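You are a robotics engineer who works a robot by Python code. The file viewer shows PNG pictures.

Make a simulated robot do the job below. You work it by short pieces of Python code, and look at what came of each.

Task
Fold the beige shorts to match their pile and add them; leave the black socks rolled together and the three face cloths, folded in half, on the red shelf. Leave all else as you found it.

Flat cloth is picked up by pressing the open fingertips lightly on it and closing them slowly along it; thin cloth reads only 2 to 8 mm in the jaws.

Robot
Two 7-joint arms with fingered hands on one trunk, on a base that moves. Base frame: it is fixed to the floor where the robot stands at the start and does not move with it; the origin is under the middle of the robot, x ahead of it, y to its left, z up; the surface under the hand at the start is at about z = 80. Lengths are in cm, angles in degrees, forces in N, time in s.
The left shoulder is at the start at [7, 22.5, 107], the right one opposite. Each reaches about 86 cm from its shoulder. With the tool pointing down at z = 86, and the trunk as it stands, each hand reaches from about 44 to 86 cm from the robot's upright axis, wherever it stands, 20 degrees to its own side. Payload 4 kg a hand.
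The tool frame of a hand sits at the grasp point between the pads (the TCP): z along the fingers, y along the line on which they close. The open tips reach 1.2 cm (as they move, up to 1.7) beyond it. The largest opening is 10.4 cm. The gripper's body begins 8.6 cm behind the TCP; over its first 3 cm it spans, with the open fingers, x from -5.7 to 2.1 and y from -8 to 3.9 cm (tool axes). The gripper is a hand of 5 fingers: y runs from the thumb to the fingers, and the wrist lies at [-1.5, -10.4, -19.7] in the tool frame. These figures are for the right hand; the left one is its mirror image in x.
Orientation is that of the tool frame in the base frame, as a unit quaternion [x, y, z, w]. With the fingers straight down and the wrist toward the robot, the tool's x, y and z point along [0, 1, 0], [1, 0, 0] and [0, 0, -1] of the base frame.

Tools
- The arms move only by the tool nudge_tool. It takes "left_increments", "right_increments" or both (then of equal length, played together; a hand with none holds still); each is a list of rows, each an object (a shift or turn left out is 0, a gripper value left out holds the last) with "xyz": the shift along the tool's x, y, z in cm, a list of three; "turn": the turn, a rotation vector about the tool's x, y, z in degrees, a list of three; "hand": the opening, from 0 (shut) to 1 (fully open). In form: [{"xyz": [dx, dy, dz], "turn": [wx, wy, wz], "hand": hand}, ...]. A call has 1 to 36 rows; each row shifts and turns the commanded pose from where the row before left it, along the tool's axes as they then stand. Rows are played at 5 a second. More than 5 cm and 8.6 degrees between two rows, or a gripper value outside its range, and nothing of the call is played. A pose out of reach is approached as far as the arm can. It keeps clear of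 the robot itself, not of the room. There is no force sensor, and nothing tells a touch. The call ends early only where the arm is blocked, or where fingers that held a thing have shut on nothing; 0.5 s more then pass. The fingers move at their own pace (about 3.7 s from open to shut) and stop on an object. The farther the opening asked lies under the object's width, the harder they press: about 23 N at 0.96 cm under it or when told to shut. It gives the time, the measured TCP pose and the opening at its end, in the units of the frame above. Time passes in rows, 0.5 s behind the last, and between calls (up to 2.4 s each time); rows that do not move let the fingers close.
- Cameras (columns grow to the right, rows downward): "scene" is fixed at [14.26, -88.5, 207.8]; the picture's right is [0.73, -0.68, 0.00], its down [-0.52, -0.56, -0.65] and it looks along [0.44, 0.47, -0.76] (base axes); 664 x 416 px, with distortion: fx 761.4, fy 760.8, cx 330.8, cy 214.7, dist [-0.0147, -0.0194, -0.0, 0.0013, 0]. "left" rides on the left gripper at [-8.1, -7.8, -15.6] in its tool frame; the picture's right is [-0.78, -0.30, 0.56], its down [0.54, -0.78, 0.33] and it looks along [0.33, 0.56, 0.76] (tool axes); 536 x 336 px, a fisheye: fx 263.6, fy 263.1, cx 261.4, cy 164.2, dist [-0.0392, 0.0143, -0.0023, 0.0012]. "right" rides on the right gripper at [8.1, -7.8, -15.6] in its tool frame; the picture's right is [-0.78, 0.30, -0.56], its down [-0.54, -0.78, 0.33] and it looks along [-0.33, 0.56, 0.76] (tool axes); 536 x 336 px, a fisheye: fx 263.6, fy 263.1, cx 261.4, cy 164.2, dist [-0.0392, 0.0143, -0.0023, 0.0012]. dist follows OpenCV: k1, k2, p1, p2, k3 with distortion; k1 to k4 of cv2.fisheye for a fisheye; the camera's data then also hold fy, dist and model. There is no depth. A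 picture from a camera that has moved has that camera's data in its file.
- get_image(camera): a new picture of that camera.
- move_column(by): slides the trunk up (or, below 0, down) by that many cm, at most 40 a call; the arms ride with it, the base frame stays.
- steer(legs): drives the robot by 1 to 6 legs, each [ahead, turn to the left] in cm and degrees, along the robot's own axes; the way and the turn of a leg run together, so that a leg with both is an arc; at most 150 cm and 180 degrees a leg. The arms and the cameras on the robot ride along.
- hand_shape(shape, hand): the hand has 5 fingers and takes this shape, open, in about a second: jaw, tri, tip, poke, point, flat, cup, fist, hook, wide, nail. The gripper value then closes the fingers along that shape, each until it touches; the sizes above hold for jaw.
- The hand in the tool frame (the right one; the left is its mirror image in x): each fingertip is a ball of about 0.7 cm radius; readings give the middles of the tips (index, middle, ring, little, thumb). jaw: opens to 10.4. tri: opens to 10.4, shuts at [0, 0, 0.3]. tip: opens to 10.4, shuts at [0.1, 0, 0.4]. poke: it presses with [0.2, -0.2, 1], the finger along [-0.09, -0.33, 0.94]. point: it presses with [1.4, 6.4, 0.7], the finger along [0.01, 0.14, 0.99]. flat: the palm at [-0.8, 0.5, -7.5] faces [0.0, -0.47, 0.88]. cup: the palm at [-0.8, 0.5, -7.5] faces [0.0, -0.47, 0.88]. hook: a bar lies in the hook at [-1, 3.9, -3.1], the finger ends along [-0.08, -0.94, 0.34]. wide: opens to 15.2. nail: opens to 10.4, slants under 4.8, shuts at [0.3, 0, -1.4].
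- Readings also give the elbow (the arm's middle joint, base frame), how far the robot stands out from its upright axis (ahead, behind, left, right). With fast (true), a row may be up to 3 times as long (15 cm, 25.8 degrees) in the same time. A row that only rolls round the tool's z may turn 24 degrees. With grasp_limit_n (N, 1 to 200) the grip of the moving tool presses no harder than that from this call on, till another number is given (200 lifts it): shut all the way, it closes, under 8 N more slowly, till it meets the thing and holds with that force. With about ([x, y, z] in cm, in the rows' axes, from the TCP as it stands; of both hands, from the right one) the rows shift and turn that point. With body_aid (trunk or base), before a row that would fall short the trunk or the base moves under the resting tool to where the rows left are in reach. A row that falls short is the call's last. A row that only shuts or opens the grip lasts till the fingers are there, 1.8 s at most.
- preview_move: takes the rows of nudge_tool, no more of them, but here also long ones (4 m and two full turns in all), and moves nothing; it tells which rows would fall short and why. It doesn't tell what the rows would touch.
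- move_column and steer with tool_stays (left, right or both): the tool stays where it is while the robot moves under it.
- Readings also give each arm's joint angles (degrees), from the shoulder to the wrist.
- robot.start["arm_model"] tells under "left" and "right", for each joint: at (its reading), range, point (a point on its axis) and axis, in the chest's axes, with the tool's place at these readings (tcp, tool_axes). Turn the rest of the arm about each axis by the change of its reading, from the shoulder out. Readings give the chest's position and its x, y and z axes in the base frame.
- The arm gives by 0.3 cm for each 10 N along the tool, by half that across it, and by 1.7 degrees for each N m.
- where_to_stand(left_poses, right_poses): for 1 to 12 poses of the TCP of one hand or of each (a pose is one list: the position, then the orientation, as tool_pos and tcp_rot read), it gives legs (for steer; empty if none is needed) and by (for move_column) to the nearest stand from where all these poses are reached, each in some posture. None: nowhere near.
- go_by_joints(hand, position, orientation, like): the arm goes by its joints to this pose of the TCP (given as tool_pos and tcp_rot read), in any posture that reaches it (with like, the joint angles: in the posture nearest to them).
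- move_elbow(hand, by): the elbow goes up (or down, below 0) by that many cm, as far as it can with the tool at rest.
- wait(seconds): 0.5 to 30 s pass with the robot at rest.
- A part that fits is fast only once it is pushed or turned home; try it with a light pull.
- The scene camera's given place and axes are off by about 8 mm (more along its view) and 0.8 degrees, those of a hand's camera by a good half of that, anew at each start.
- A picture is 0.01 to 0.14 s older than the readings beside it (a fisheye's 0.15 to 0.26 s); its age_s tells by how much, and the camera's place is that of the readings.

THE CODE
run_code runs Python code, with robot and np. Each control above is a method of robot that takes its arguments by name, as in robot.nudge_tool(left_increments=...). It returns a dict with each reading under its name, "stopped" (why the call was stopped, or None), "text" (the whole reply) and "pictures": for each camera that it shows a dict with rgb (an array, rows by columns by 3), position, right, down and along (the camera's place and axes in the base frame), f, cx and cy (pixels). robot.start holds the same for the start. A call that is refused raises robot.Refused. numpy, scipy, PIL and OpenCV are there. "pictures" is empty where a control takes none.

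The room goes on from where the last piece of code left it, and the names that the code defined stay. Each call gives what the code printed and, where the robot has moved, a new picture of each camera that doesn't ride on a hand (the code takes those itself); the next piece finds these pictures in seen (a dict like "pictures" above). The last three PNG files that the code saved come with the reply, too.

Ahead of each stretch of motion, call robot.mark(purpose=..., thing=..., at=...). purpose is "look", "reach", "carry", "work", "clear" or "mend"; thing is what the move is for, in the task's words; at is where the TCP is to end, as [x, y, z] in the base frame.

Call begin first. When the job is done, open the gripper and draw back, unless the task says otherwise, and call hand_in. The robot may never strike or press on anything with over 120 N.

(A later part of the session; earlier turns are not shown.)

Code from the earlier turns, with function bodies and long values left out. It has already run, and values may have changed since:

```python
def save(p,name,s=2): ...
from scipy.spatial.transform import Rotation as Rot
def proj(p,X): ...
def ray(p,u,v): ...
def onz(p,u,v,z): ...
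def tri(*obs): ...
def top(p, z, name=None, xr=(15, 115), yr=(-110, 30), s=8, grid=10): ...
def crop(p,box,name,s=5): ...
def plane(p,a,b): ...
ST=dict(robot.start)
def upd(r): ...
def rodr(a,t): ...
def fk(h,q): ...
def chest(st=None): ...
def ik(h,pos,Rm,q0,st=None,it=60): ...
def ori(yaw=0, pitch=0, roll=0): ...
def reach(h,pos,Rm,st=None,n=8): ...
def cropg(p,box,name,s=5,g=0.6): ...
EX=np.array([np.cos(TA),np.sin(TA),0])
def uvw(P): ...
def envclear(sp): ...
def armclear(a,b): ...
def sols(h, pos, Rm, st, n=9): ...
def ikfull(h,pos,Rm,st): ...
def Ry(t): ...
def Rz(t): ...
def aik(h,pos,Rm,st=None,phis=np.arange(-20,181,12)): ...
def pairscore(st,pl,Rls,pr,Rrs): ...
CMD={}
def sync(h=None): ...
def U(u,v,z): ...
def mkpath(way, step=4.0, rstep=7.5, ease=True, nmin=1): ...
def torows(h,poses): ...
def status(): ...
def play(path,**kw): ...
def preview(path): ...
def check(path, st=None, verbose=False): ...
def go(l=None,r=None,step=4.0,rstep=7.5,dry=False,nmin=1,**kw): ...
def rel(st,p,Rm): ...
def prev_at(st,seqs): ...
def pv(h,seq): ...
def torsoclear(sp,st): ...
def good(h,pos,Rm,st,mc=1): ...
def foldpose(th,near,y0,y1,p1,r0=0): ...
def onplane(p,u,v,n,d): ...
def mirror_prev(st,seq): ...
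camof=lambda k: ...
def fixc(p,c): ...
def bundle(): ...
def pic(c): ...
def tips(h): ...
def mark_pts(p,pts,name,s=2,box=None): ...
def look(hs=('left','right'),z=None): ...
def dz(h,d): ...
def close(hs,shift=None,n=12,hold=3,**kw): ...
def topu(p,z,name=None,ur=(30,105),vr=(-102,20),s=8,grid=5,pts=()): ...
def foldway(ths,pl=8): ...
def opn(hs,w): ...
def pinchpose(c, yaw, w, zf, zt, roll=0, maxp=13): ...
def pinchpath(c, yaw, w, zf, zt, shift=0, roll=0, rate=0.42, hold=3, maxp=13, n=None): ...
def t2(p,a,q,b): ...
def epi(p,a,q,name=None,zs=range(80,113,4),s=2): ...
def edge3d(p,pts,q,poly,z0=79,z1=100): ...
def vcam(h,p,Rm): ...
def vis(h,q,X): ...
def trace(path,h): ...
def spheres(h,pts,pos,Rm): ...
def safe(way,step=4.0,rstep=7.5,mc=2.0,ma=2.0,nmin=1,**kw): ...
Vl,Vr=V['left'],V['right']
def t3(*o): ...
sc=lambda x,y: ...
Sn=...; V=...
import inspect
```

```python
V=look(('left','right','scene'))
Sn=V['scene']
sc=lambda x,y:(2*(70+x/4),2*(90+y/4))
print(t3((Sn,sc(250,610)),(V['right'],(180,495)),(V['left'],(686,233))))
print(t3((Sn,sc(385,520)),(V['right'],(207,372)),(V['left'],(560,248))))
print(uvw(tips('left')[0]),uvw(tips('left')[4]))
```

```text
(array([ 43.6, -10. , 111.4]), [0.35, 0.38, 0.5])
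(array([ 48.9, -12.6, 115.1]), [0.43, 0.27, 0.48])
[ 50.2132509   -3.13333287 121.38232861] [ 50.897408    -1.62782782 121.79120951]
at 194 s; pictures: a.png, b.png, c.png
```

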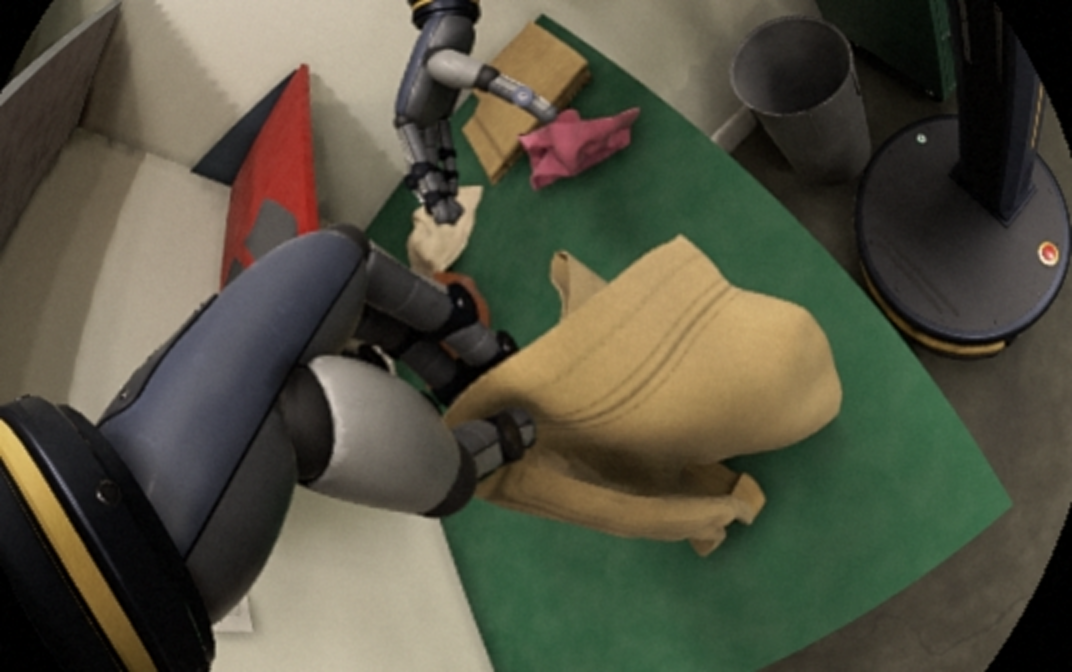

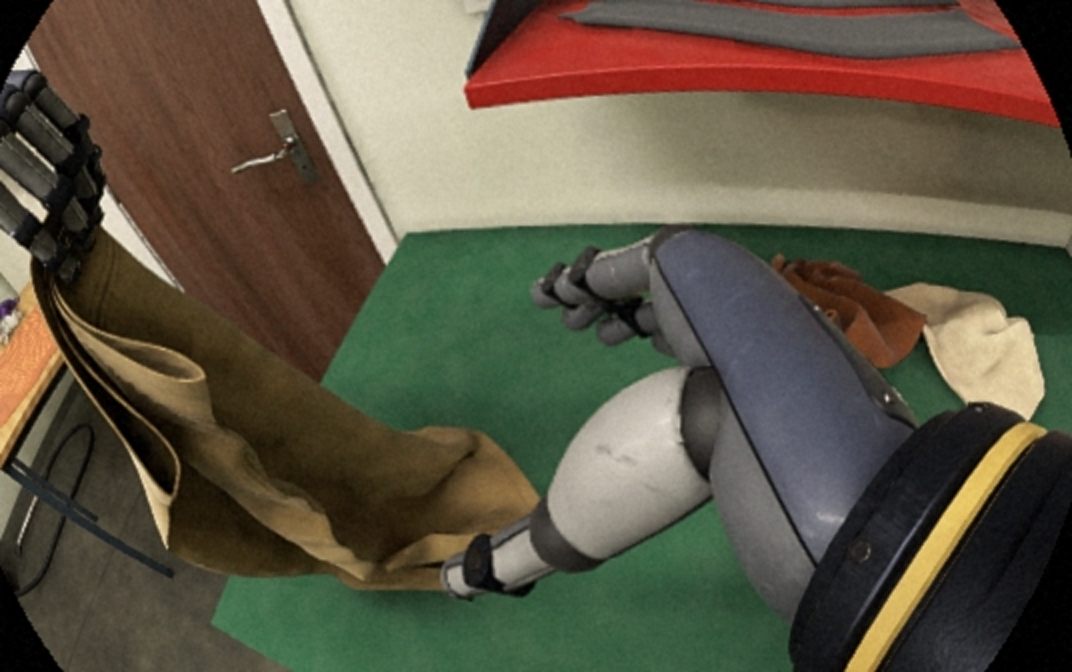

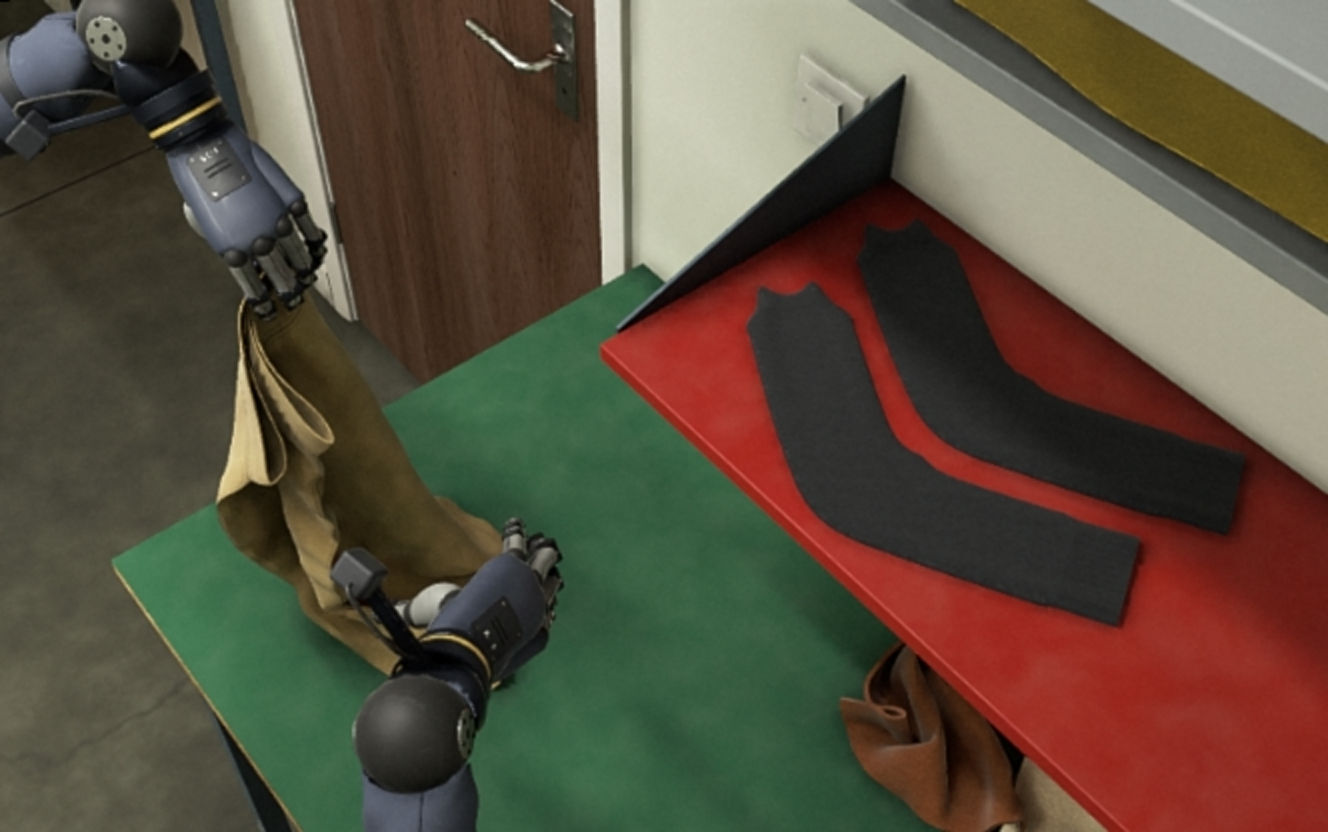

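```python
cropg(Sn,(90,130,200,290),'a.png',6,10)
cropg(V['right'],(0,110,140,300),'b.png',5,10)
cropg(V['left'],(200,100,430,290),'c.png',4,10)
```

```text
at 194 s; pictures: a.png, b.png, c.png
```

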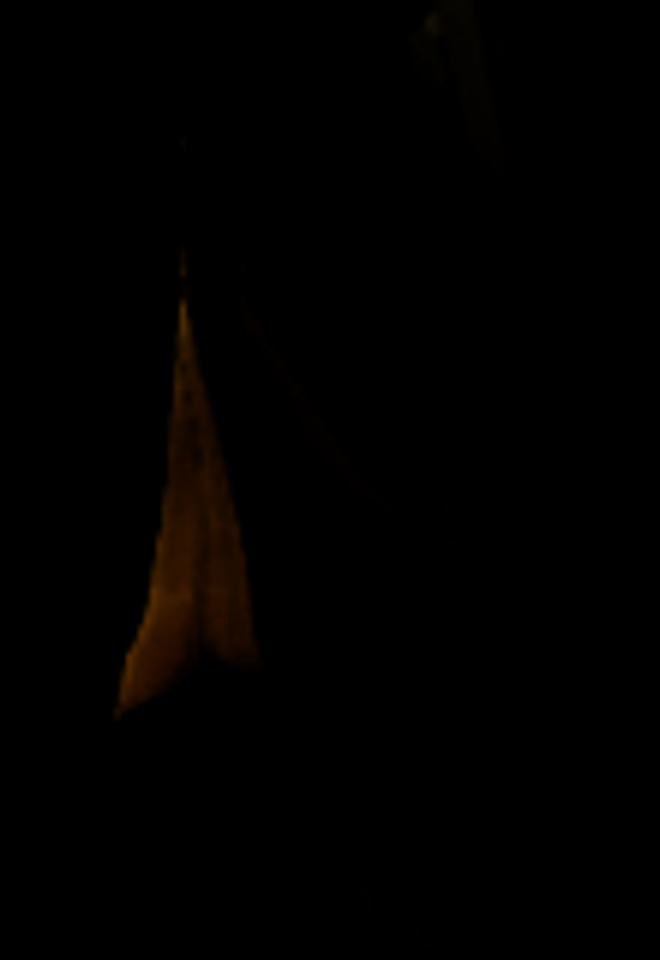

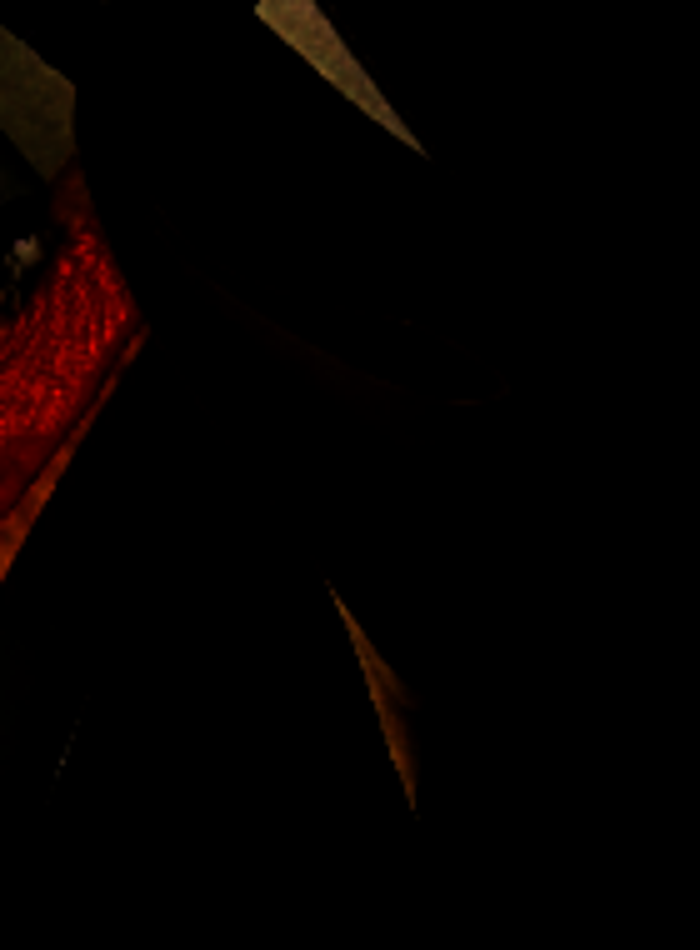

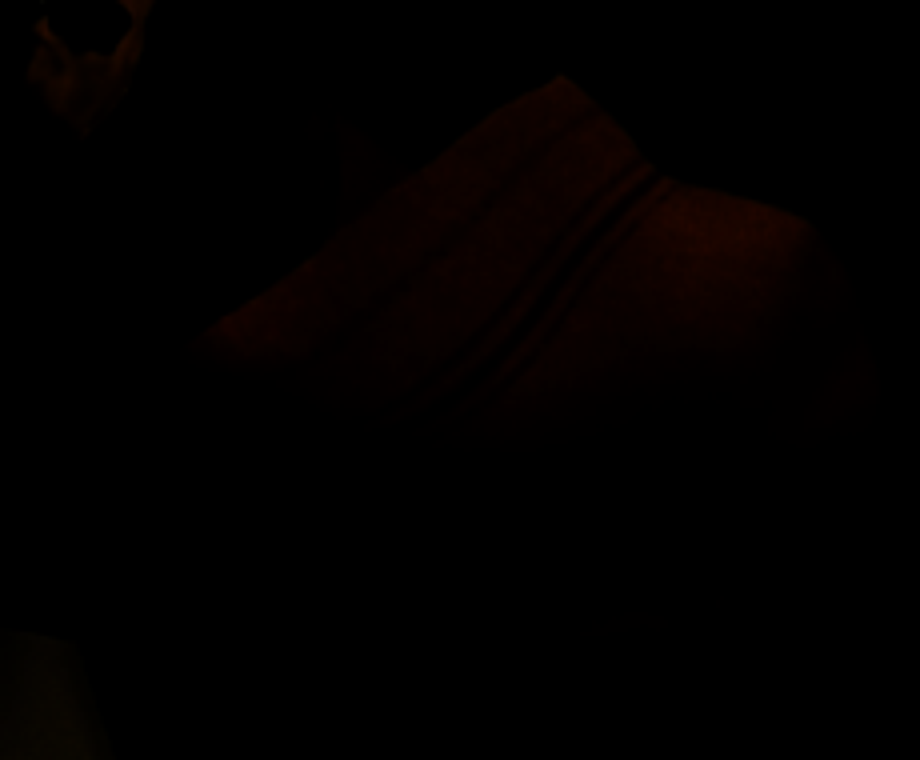

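```python
cropg(Sn,(90,130,200,290),'a.png',6,0.7)
cropg(V['right'],(0,110,140,300),'b.png',5,0.7)
cropg(V['left'],(200,100,430,290),'c.png',4,0.8)
```

```text
at 194 s; pictures: a.png, b.png, c.png
```

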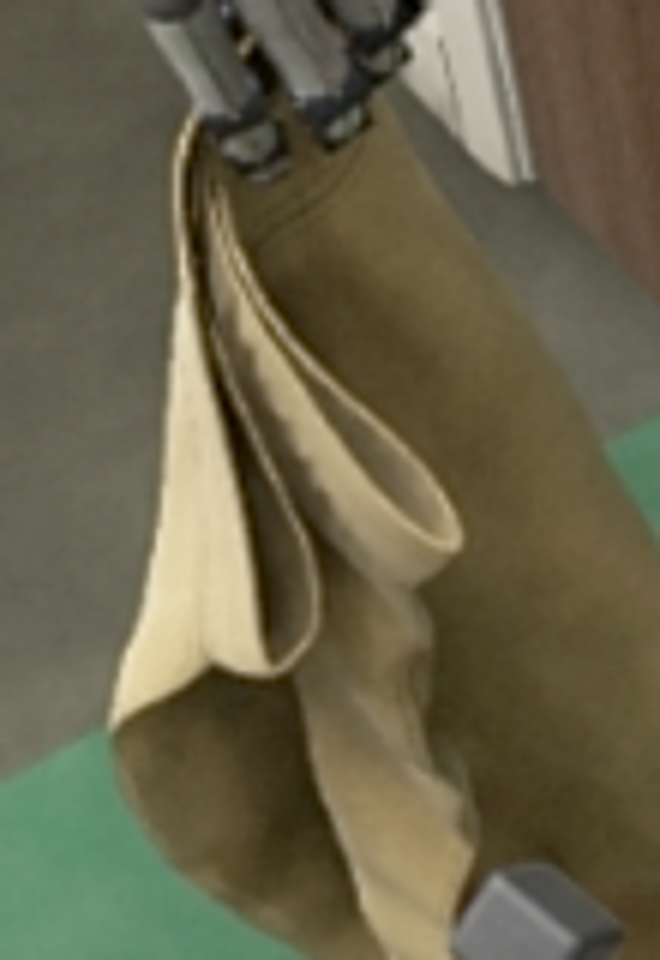

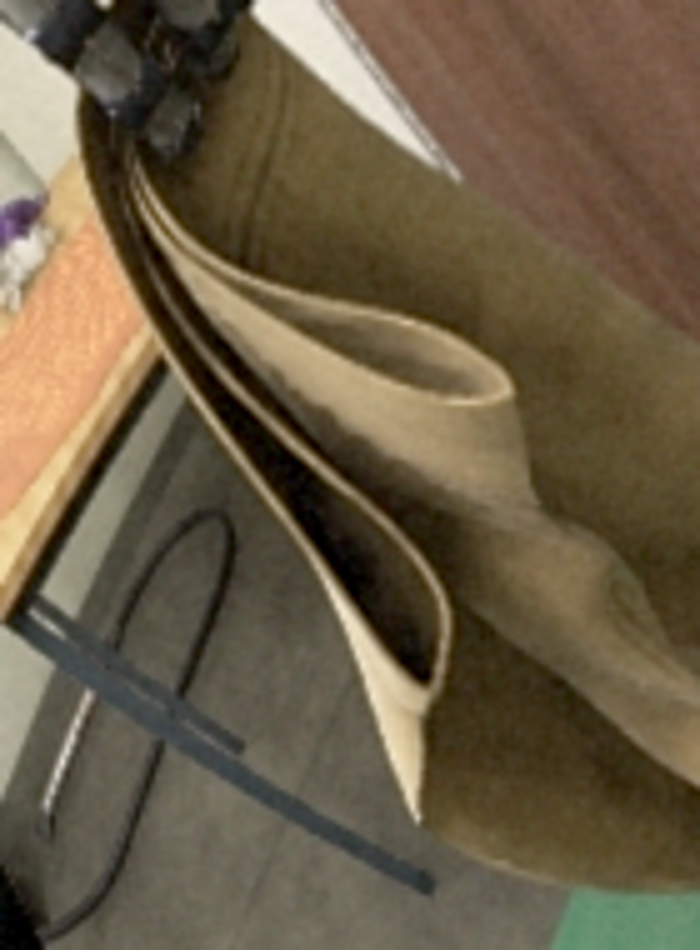

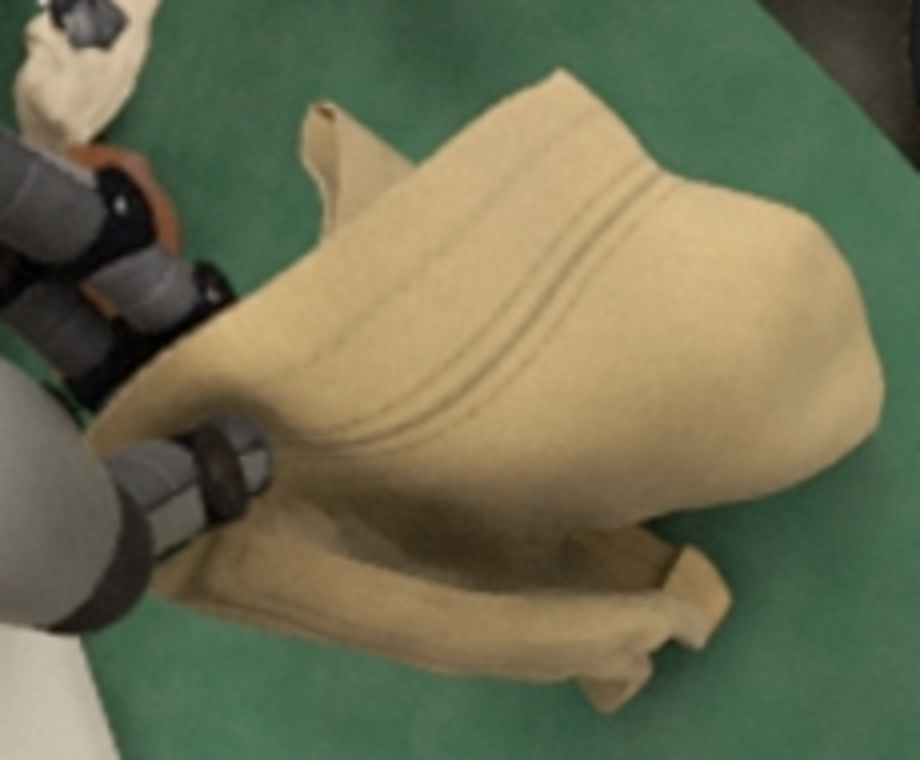

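```python
s_=lambda x,y:(2*(90+x/6),2*(130+y/6)); r_=lambda x,y:(2*(x/5),2*(110+y/5)); l_=lambda x,y:(2*(200+x/4),2*(100+y/4))
R_,L_=V['right'],V['left']
print('Atop',t3((Sn,s_(275,675)),(R_,r_(430,700)),(L_,l_(562,70))))
print('Alow',t3((Sn,s_(210,668)),(L_,l_(665,175))),t3((Sn,s_(210,668)),(R_,r_(425,722)),(L_,l_(665,175))))
print('Ahip',t3((Sn,s_(112,730)),(R_,r_(420,825)),(L_,l_(808,215))))
print('Btop',t3((Sn,s_(462,545)),(R_,r_(512,392))))
print('Blow',t3((Sn,s_(415,590)),(R_,r_(540,510))))
print('band at hand',t3((Sn,s_(195,115)),(R_,r_(80,110)),(L_,l_(88,440))))
print('leg end',t3((R_,(540,505)),(L_,l_(320,103))))
print('A mid',t3((Sn,s_(320,570)),(R_,r_(450,610))))
```

```text
Atop (array([ 43.6, -10.2, 111.5]), [0.55, 0.25, 0.3])
Alow (array([ 43.4,  -6.8, 109.1]), [0.17, 0.17]) (array([ 43.3,  -6.8, 109.1]), [0.24, 0.15, 0.09])
Ahip (array([ 41. ,  -4.3, 105.9]), [0.17, 0.1, 0.09])
Btop (array([ 49.5, -11.6, 114.2]), [0.15, 0.15])
Blow (array([ 48.8,  -8.9, 110.3]), [0.16, 0.16])
band at hand (array([ 49.9,  -1.7, 123.7]), [0.89, 0.92, 1.78])
leg end (array([ 52.3, -25.3, 101.4]), [1.2, 1.2])
A mid (array([ 46.6,  -6.5, 109.8]), [0.81, 0.81])
at 194 s; pictures: none, as the robot has not moved
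```

```python
Rr=ori(-13,8,55); tgt=np.array([46.6,-6.6,113.0]); d=np.array([-0.03,0.76,-0.65])
pre=tgt-d*6.5
p=mkpath({'right':[(U(*pre),Rr,10.4),(U(*tgt),Rr,10.4)]}); print(check(p),preview(p))
robot.mark(purpose='reach',thing='beige shorts',at=U(*tgt).tolist())
safe({'right':[(U(*pre),Rr,10.4)]})
V=look(('left','right','scene'))
```

```text
(8, {'left': (23.3, 'red', 0), 'right': (9.5, 'sideshelf', 0), 'arms': (9.0, 5)}, {'left': [29.0, 22.0, 126.0], 'right': [25.0, -45.0, 101.0]}) every row is in reach
right fingertips at the last pose, as now bent (base frame): [[51.9, -9.8, 114.2], [51.9, -10.7, 112.8], [51.9, -12.0, 111.7], [51.2, -14.3, 111.5], [40.5, -7.6, 112.2]]
(6, {'left': (23.3, 'red', 0), 'right': (9.6, 'sideshelf', 0), 'arms': (10.0, 5)}, {'left': [29.0, 22.0, 126.0], 'right': [26.0, -47.0, 102.0]})
left [ 50.79  -4.63 122.  ] err [-0.03  0.08  0.  ] 0.2 w 0.31 elbow [29.1, 22.4, 126.1] q [89.0, 50.0, -59.0, 90.0, 114.0, -90.0, -52.0]
right [ 46.08 -13.98 117.28] err [-0.03  0.03  0.06] 0.4 w 9.55 elbow [28.9, -50.8, 105.1] q [49.0, 10.0, -51.0, 126.0, 14.0, -85.0, 99.0]
base [-2.73, -23.03, -2.4] chest [-2.54, -22.79, 125.48] t 197.9
at 199 s; pictures: scene, a.png, b.png, c.png
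```

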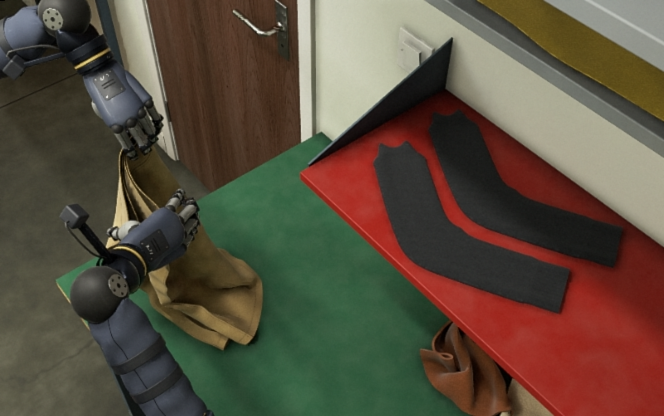

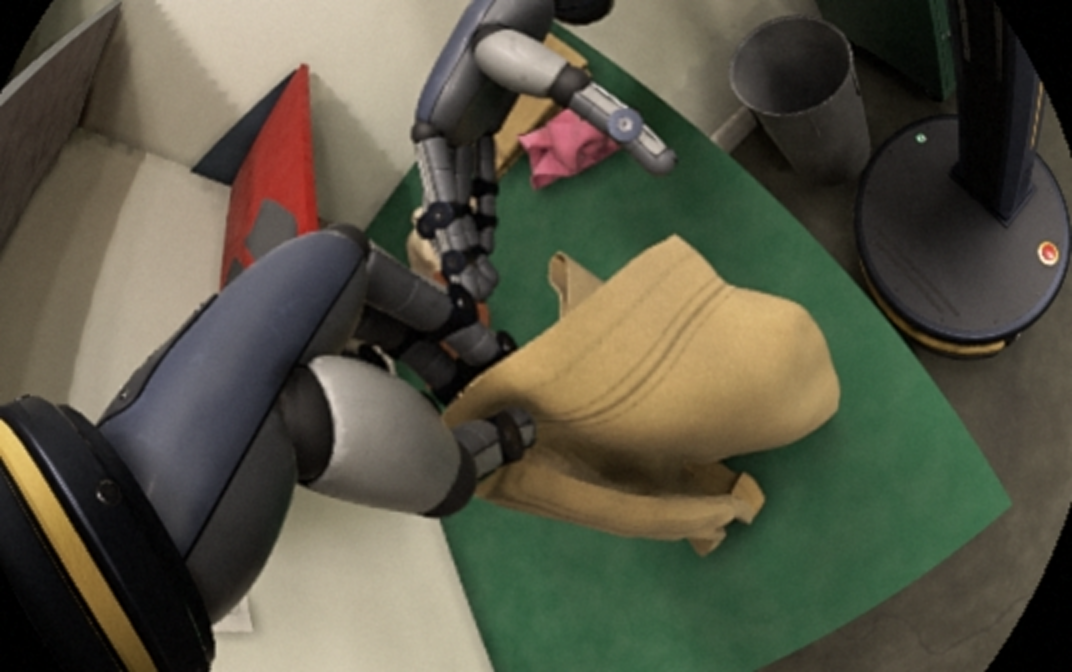

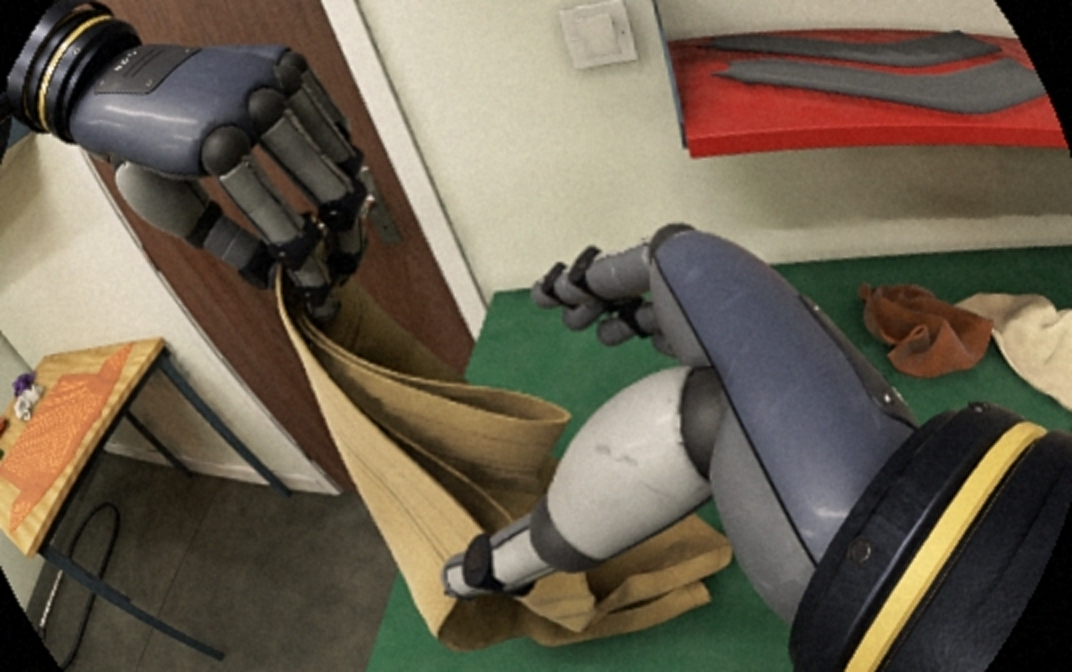

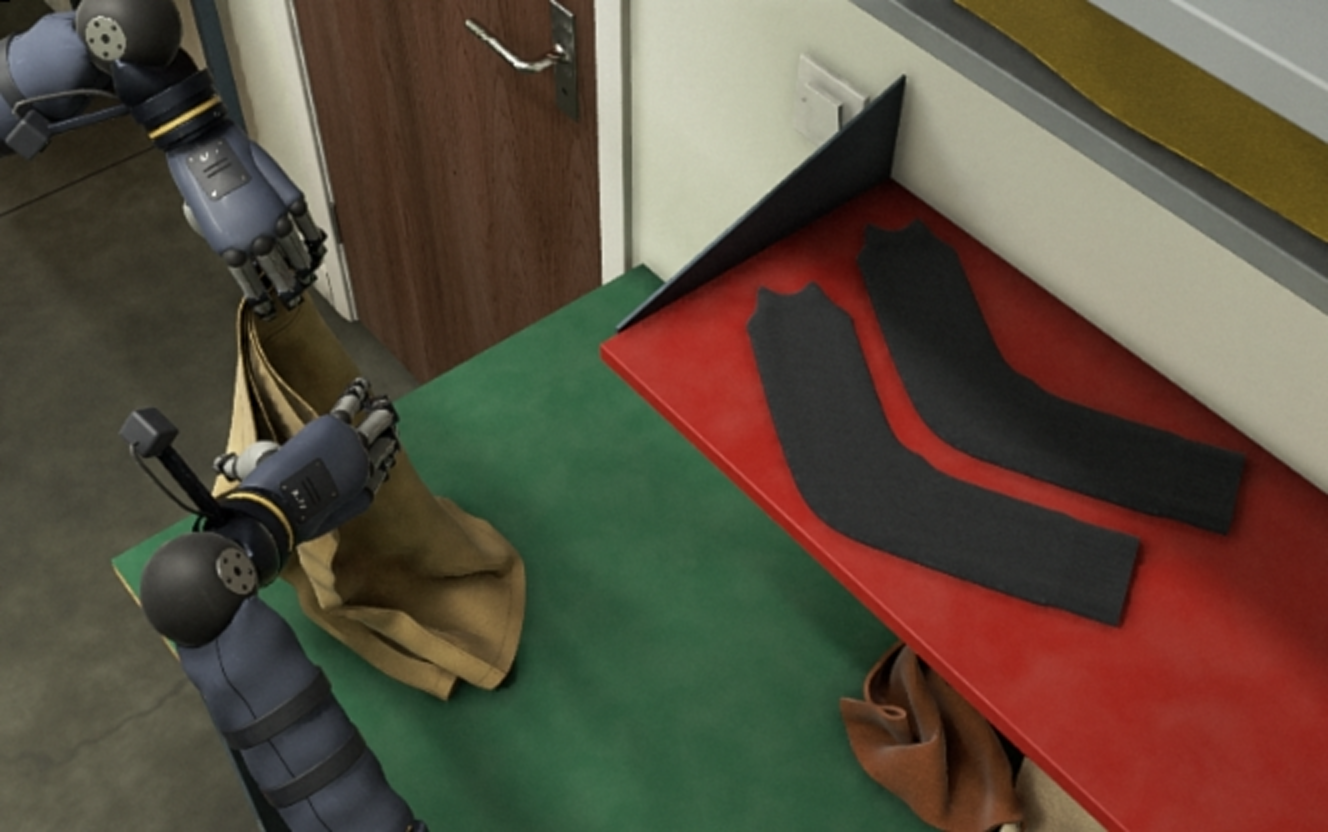

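```python
R2=V['right']
print('Btop',t3((Sn,s_(462,545)),(R_,r_(512,392)),(R2,(570,413))))
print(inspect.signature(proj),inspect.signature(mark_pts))
for n,P in dict(At=(43.6,-10.2,111.5),Al=(43.4,-6.8,109.1),Bt=(49.5,-11.6,114.2),Bl=(48.8,-8.9,110.3)).items():
    print(n,np.round(np.array(proj(R2,U(*P)))*2),np.round(np.array(proj(V['left'],U(*P)))*2))
print([uvw(t).round(1) for t in tips('right')])
```

```text
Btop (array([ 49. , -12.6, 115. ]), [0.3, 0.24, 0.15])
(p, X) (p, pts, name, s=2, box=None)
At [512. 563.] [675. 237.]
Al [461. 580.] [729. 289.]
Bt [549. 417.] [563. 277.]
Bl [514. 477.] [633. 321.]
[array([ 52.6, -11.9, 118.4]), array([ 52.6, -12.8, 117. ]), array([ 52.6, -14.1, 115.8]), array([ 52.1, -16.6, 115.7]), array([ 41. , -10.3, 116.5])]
at 199 s; pictures: none, as the robot has not moved
```

```python
tgt=np.array([46.6,-6.9,113.1])
pL=CMD['left'][0]
way={'right':[(U(*tgt),Rr,10.4),(U(47.0,-7.2,113.0),ori(-15,6,55),2.6)],'left':[(pL,None,None),(U(51,-1,122.5),ori(-35,0,-5),None)]}
p=mkpath(way,2.0,6.0); print(check(p),preview(p))
```

```text
(15, {'left': (22.9, 'red', 6), 'right': (11.4, 'sideshelf', 0), 'arms': (9.4, 2)}, {'left': [26.0, 25.0, 128.0], 'right': [28.0, -48.0, 103.0]}) every row is in reach
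left fingertips at the last pose, as now bent (base frame): [[51.4, -5.1, 122.1], [52.2, -3.3, 122.0], [52.7, -1.6, 122.3], [53.9, -0.4, 123.4], [50.5, -3.7, 122.5]]
right fingertips at the last pose, as now bent (base frame): [[52.3, -10.6, 114.0], [52.2, -11.5, 112.6], [52.1, -12.8, 111.4], [51.3, -15.1, 111.3], [40.9, -8.1, 112.4]]
at 201 s; pictures: scene
```

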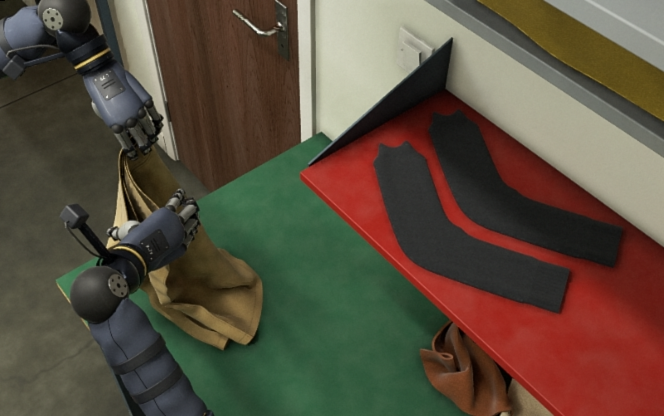

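```python
way={'right':[(U(*tgt),Rr,10.4),(U(46.9,-7.1,113.0),ori(-14,7,55),4.5),(U(47.3,-7.6,113.0),ori(-15,6,55),2.4)],'left':[(pL,None,None),(U(51,-1.8,122.1),ori(-72,0,5),None),(U(51,-1.2,122.3),ori(-35,0,-3),None)]}
safe(way,2.0,5.0)
V=look(('left','right','scene'))
```

```text
(18, {'left': (22.8, 'red', 8), 'right': (11.4, 'sideshelf', 0), 'arms': (9.4, 2)}, {'left': [26.0, 25.0, 128.0], 'right': [28.0, -48.0, 103.0]})
left [ 50.82  -3.84 122.33] err [-0.04  0.07  0.03] 0.1 w 0.31 elbow [25.8, 25.3, 127.6] q [94.0, 57.0, -64.0, 106.0, 91.0, -81.0, 18.0]
right [ 46.84 -10.1  113.06] err [0.01 0.01 0.06] 0.2 w 1.76 elbow [27.7, -48.0, 103.2] q [46.0, 5.0, -57.0, 120.0, 5.0, -81.0, 102.0]
base [-2.73, -23.03, -2.4] chest [-2.51, -22.79, 125.51] t 207.6
at 208 s; pictures: scene, a.png, b.png, c.png
```

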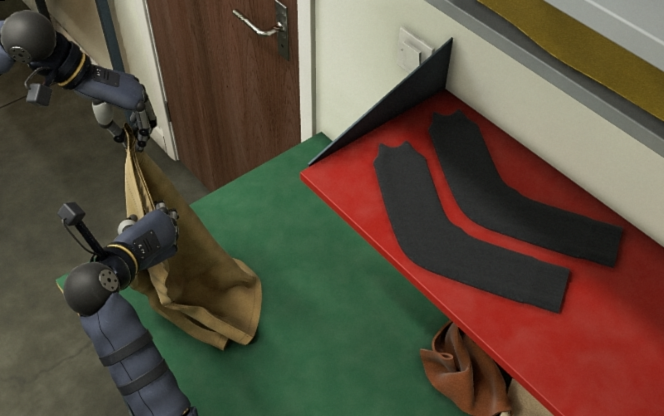

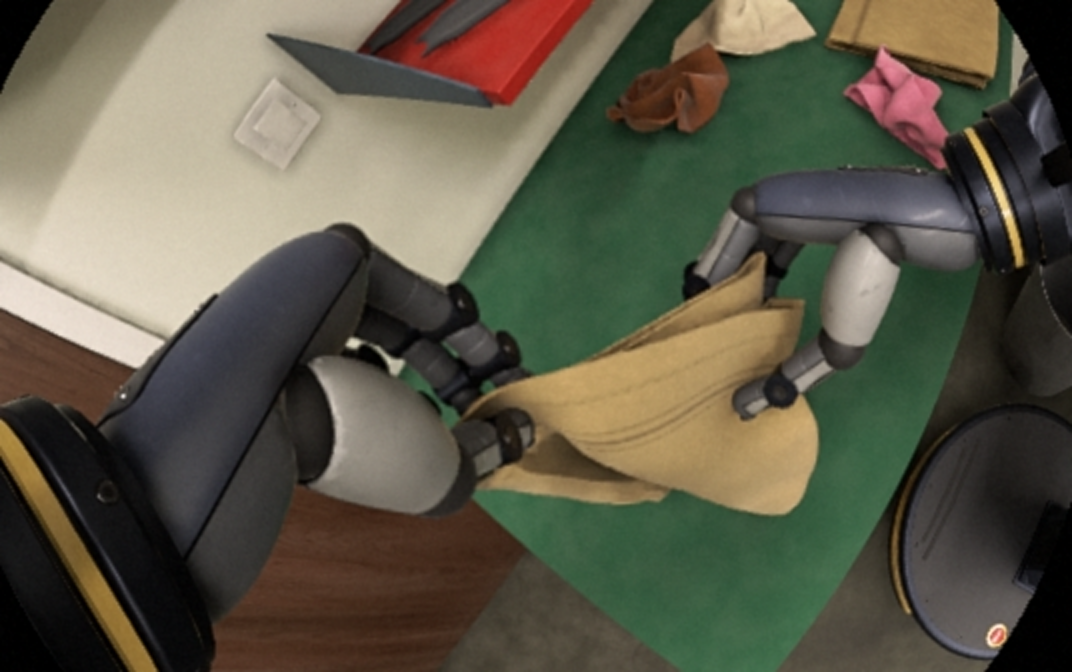

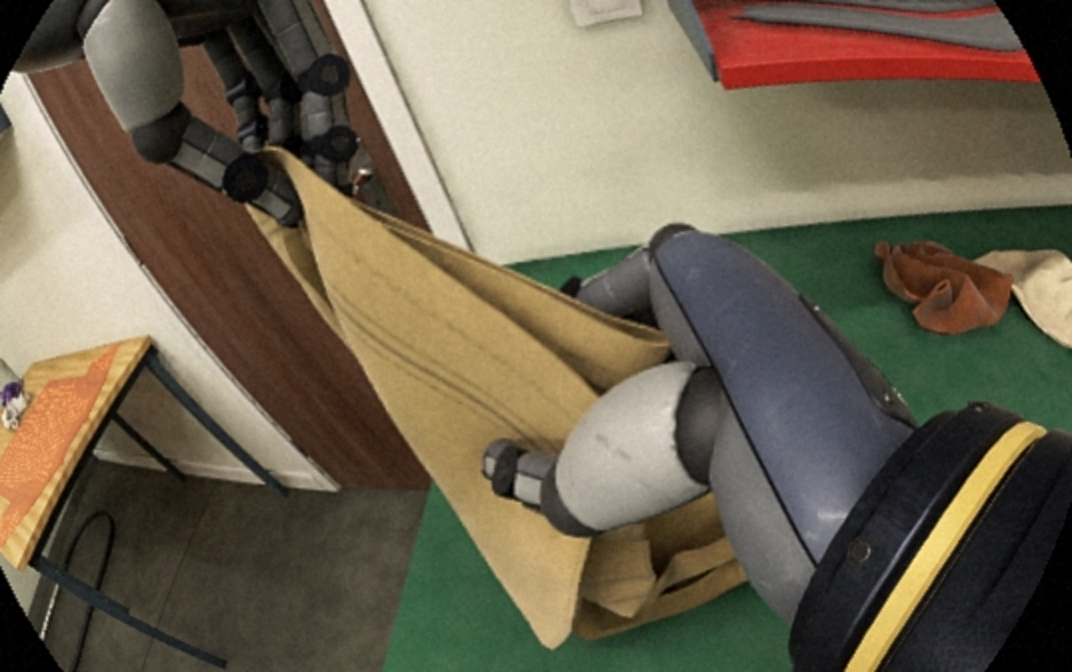

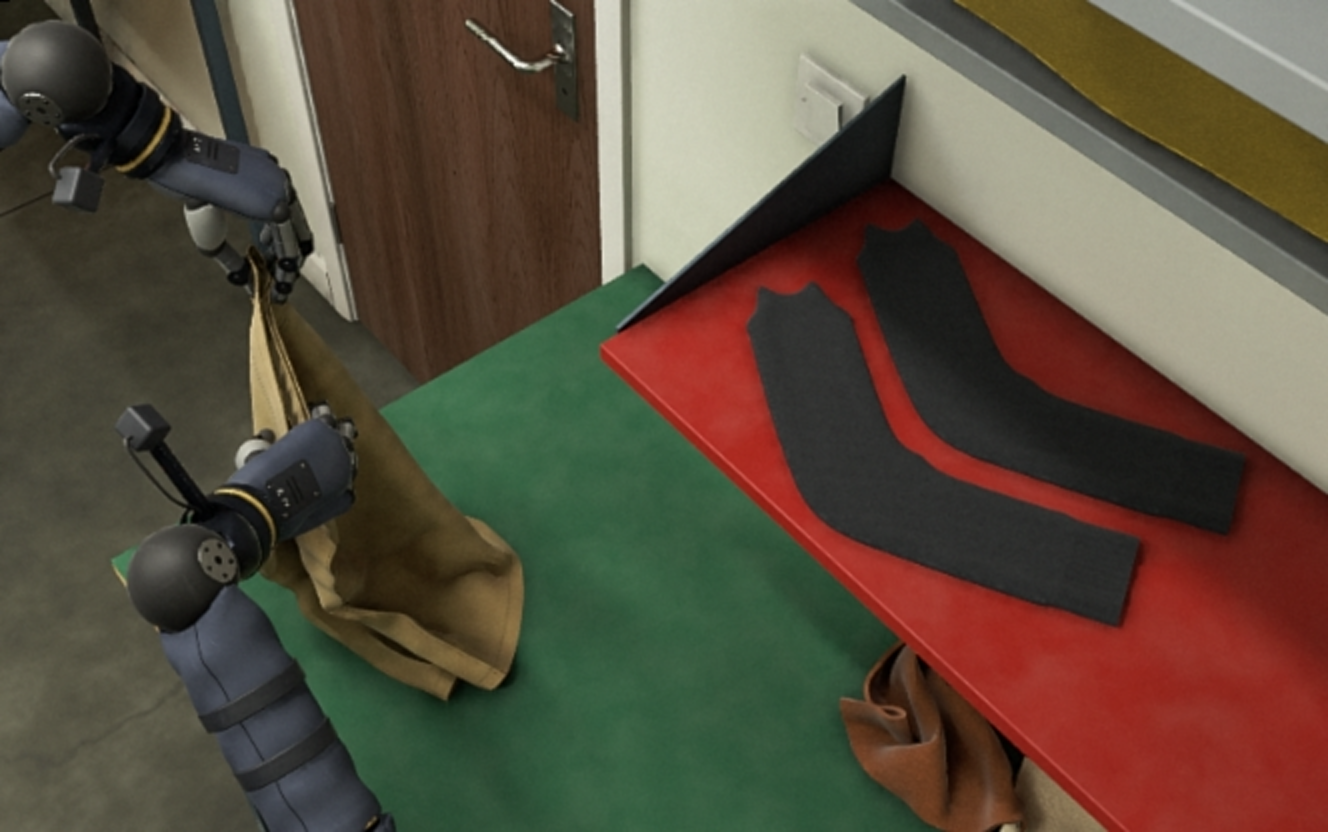

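```python
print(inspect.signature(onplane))
pR,RR=np.array(ST['right_tool_pos']),Rot.from_quat(ST['right_tcp_rot']).as_matrix()
def intool(p,px,yoff,h='right'):
    P=np.array(ST[h+'_tool_pos']);Rm=Rot.from_quat(ST[h+'_tcp_rot']).as_matrix()
    o=np.array(p['position']); d=ray(p,px[0]/2-.25,px[1]/2-.25)
    d=np.array(d[-1] if isinstance(d,tuple) else d).ravel()
    t=((P+Rm[:,1]*yoff-o)@Rm[:,1])/(d@Rm[:,1]); X=o+t*d
    return (Rm.T@(X-P)).round(1),uvw(X).round(1)
for y in (-1.2,-0.5,0.2): print('A',y,intool(V['left'],(803,300),y))
for y in (0,0.7,1.4): print('B',y,intool(V['left'],(765,254),y),intool(V['right'],(668,345),y))
print(t3((V['left'],(765,254)),(V['right'],(670,345))))
cropg(V['left'],(300,90,460,230),'a.png',6,0.8); cropg(V['right'],(100,50,380,260),'b.png',4,0.8)
```

```text
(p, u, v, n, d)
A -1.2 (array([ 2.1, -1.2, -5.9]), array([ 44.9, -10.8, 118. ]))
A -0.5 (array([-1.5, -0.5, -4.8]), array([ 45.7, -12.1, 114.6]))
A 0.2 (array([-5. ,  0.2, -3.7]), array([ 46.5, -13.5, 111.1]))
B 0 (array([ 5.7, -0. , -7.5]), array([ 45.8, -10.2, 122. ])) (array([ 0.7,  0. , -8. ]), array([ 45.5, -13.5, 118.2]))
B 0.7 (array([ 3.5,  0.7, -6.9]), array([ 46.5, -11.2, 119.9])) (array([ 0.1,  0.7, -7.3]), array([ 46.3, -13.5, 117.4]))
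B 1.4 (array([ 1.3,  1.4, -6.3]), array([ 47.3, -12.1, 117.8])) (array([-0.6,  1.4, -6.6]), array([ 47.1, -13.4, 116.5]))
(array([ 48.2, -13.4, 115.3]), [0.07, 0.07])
at 208 s; pictures: a.png, b.png
```

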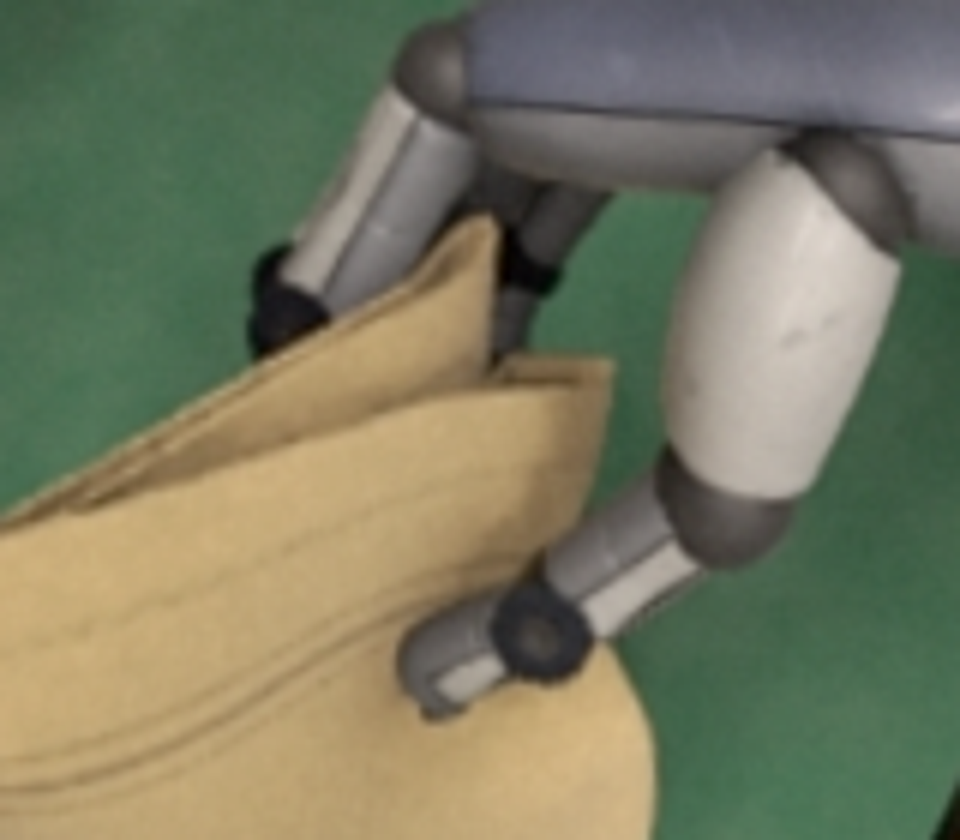

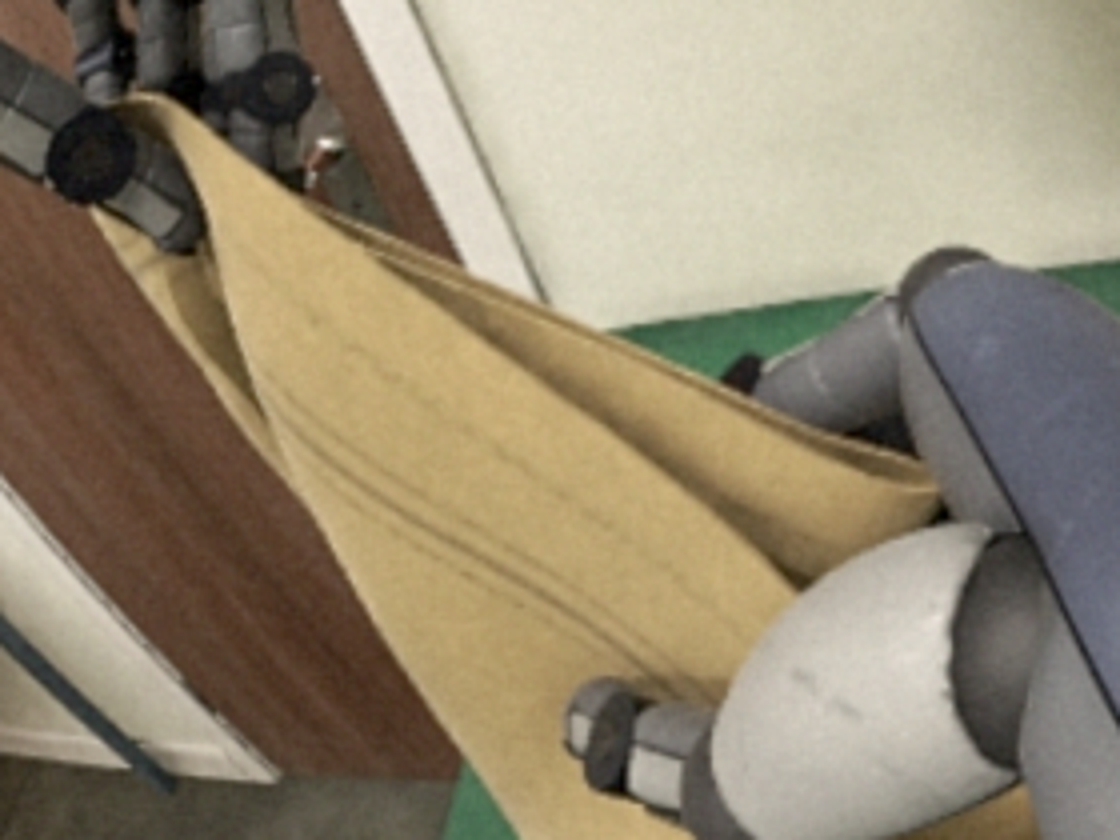

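```python
Rm=CMD['right'][1]
close(['right'],shift={'right':Rm@np.array([0.3,0.2,-1.0])},n=5,hold=3); status()
V=look(('left','right'))
print(np.linalg.norm(np.array(ST['left_tool_pos'])-ST['right_tool_pos']))
```

```text
left [ 50.86  -3.83 122.35] err [-0.    0.08  0.05] 0.2 w 0.31 elbow [25.9, 25.3, 127.6] q [94.0, 57.0, -64.0, 106.0, 91.0, -81.0, 18.0]
right [ 46.76 -10.71 113.91] err [-0.01  0.05  0.07] 0.2 w 0.78 elbow [27.9, -48.2, 103.5] q [46.0, 6.0, -56.0, 121.0, 7.0, -82.0, 102.0]
base [-2.73, -23.03, -2.4] chest [-2.52, -22.78, 125.51] t 210.5
11.63520519801864
at 210 s; pictures: scene, a.png, b.png
```

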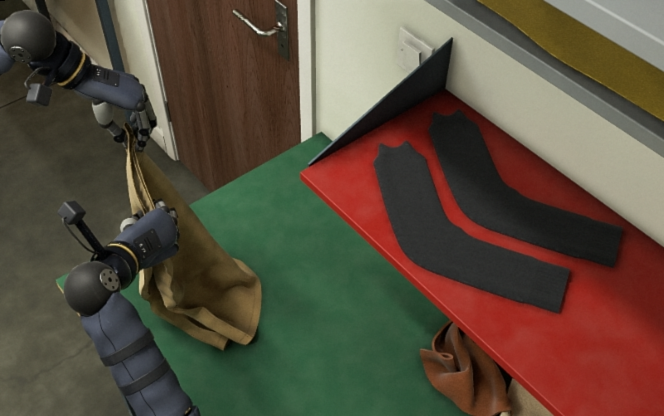

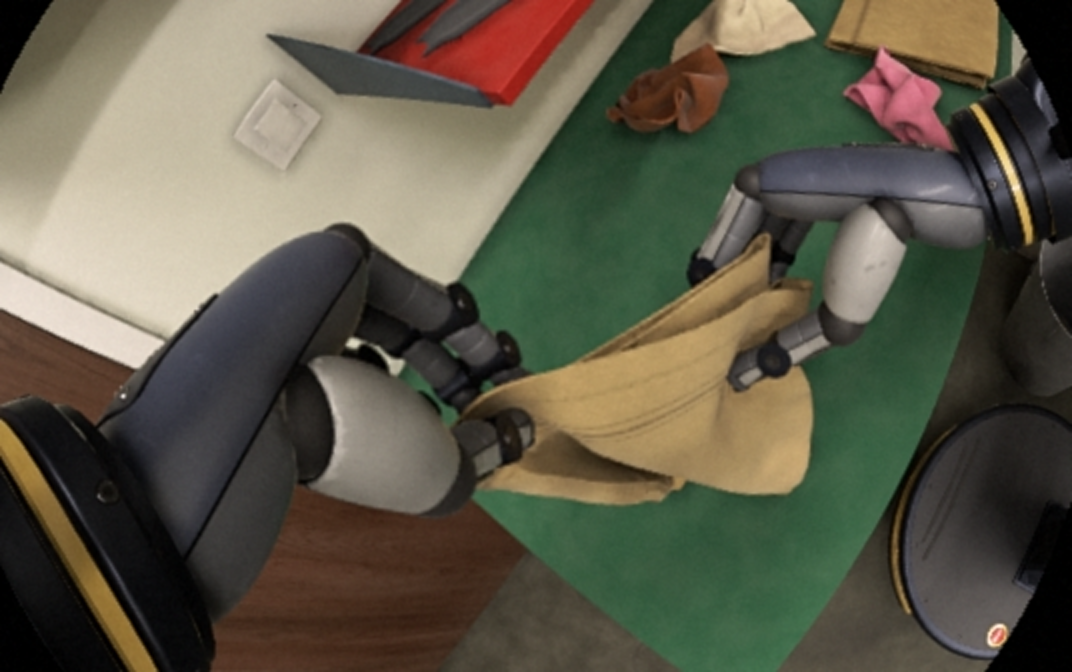

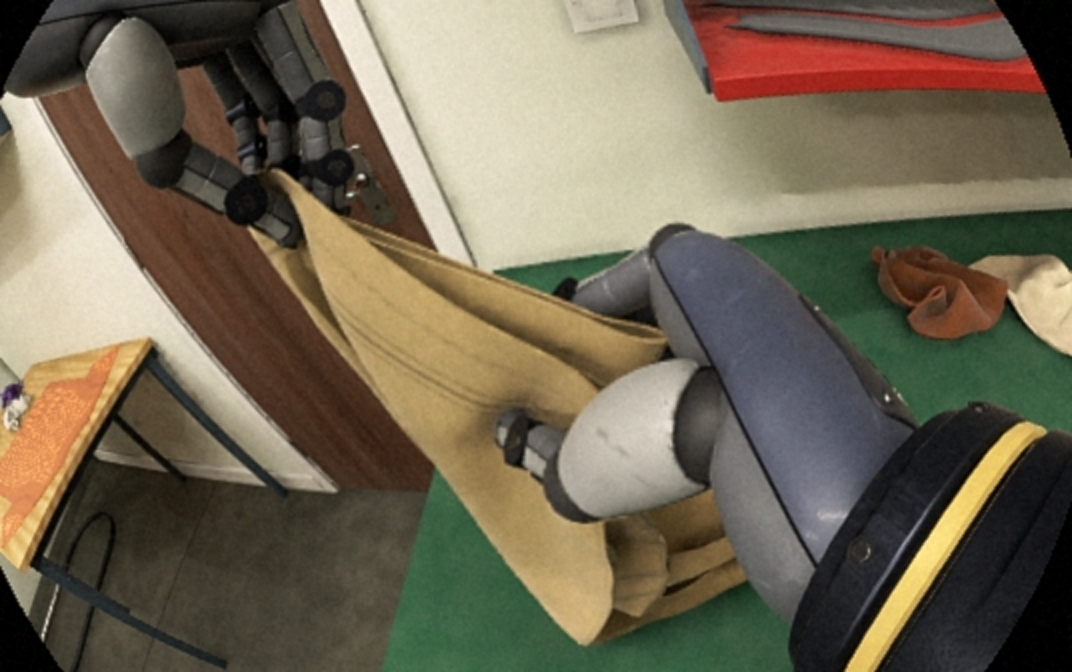

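```python
pl=uvw(CMD['left'][0]); pr=uvw(CMD['right'][0]); print(pl,pr)
way={'left':[(U(50.5,-2,126),ori(-20,0,-20),None),(U(50,-3,130),ori(-3,0,-38),None)],
     'right':[(U(48.2,-12.5,121.3),ori(-10,3,35),None),(U(50,-15.1,130.3),ori(-3,0,14),None)]}
p=mkpath(way,2.5,6); print(check(p)); print([round(np.linalg.norm(a[0]-b[0]),1) for a,b in zip(p['left'],p['right'])])
robot.mark(purpose='work',thing='beige shorts',at=U(50,-3,130).tolist())
safe(way,2.5,6)
V=look(('left','right','scene'))
```

```text
[ 51.   -1.2 122.3] [ 47.27682445  -8.25650783 113.83573941]
(9, {'left': (24.0, 'red', 0), 'right': (11.9, 'sideshelf', 0), 'arms': (5.7, 8)}, {'left': [23.0, 28.0, 128.0], 'right': [36.0, -46.0, 128.0]})
[np.float64(11.6), np.float64(11.6), np.float64(11.7), np.float64(11.7), np.float64(11.7), np.float64(11.8), np.float64(11.9), np.float64(12.0), np.float64(12.1)]
(9, {'left': (24.0, 'red', 0), 'right': (11.9, 'sideshelf', 0), 'arms': (5.7, 8)}, {'left': [23.0, 28.0, 128.0], 'right': [36.0, -46.0, 128.0]})
left [ 49.75  -5.63 130.1 ] err [-0.02  0.03  0.1 ] 0.3 w 0.31 elbow [22.4, 27.6, 128.0] q [96.0, 64.0, -60.0, 109.0, 97.0, -71.0, 61.0]
right [ 49.15 -17.69 130.27] err [ 0.02  0.05 -0.03] 0.1 w 0.31 elbow [35.1, -50.2, 133.7] q [103.0, 9.0, -62.0, 91.0, 67.0, -102.0, 81.0]
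base [-2.73, -23.03, -2.4] chest [-2.49, -22.79, 125.42] t 212.8
at 214 s; pictures: scene, a.png, b.png, c.png
```

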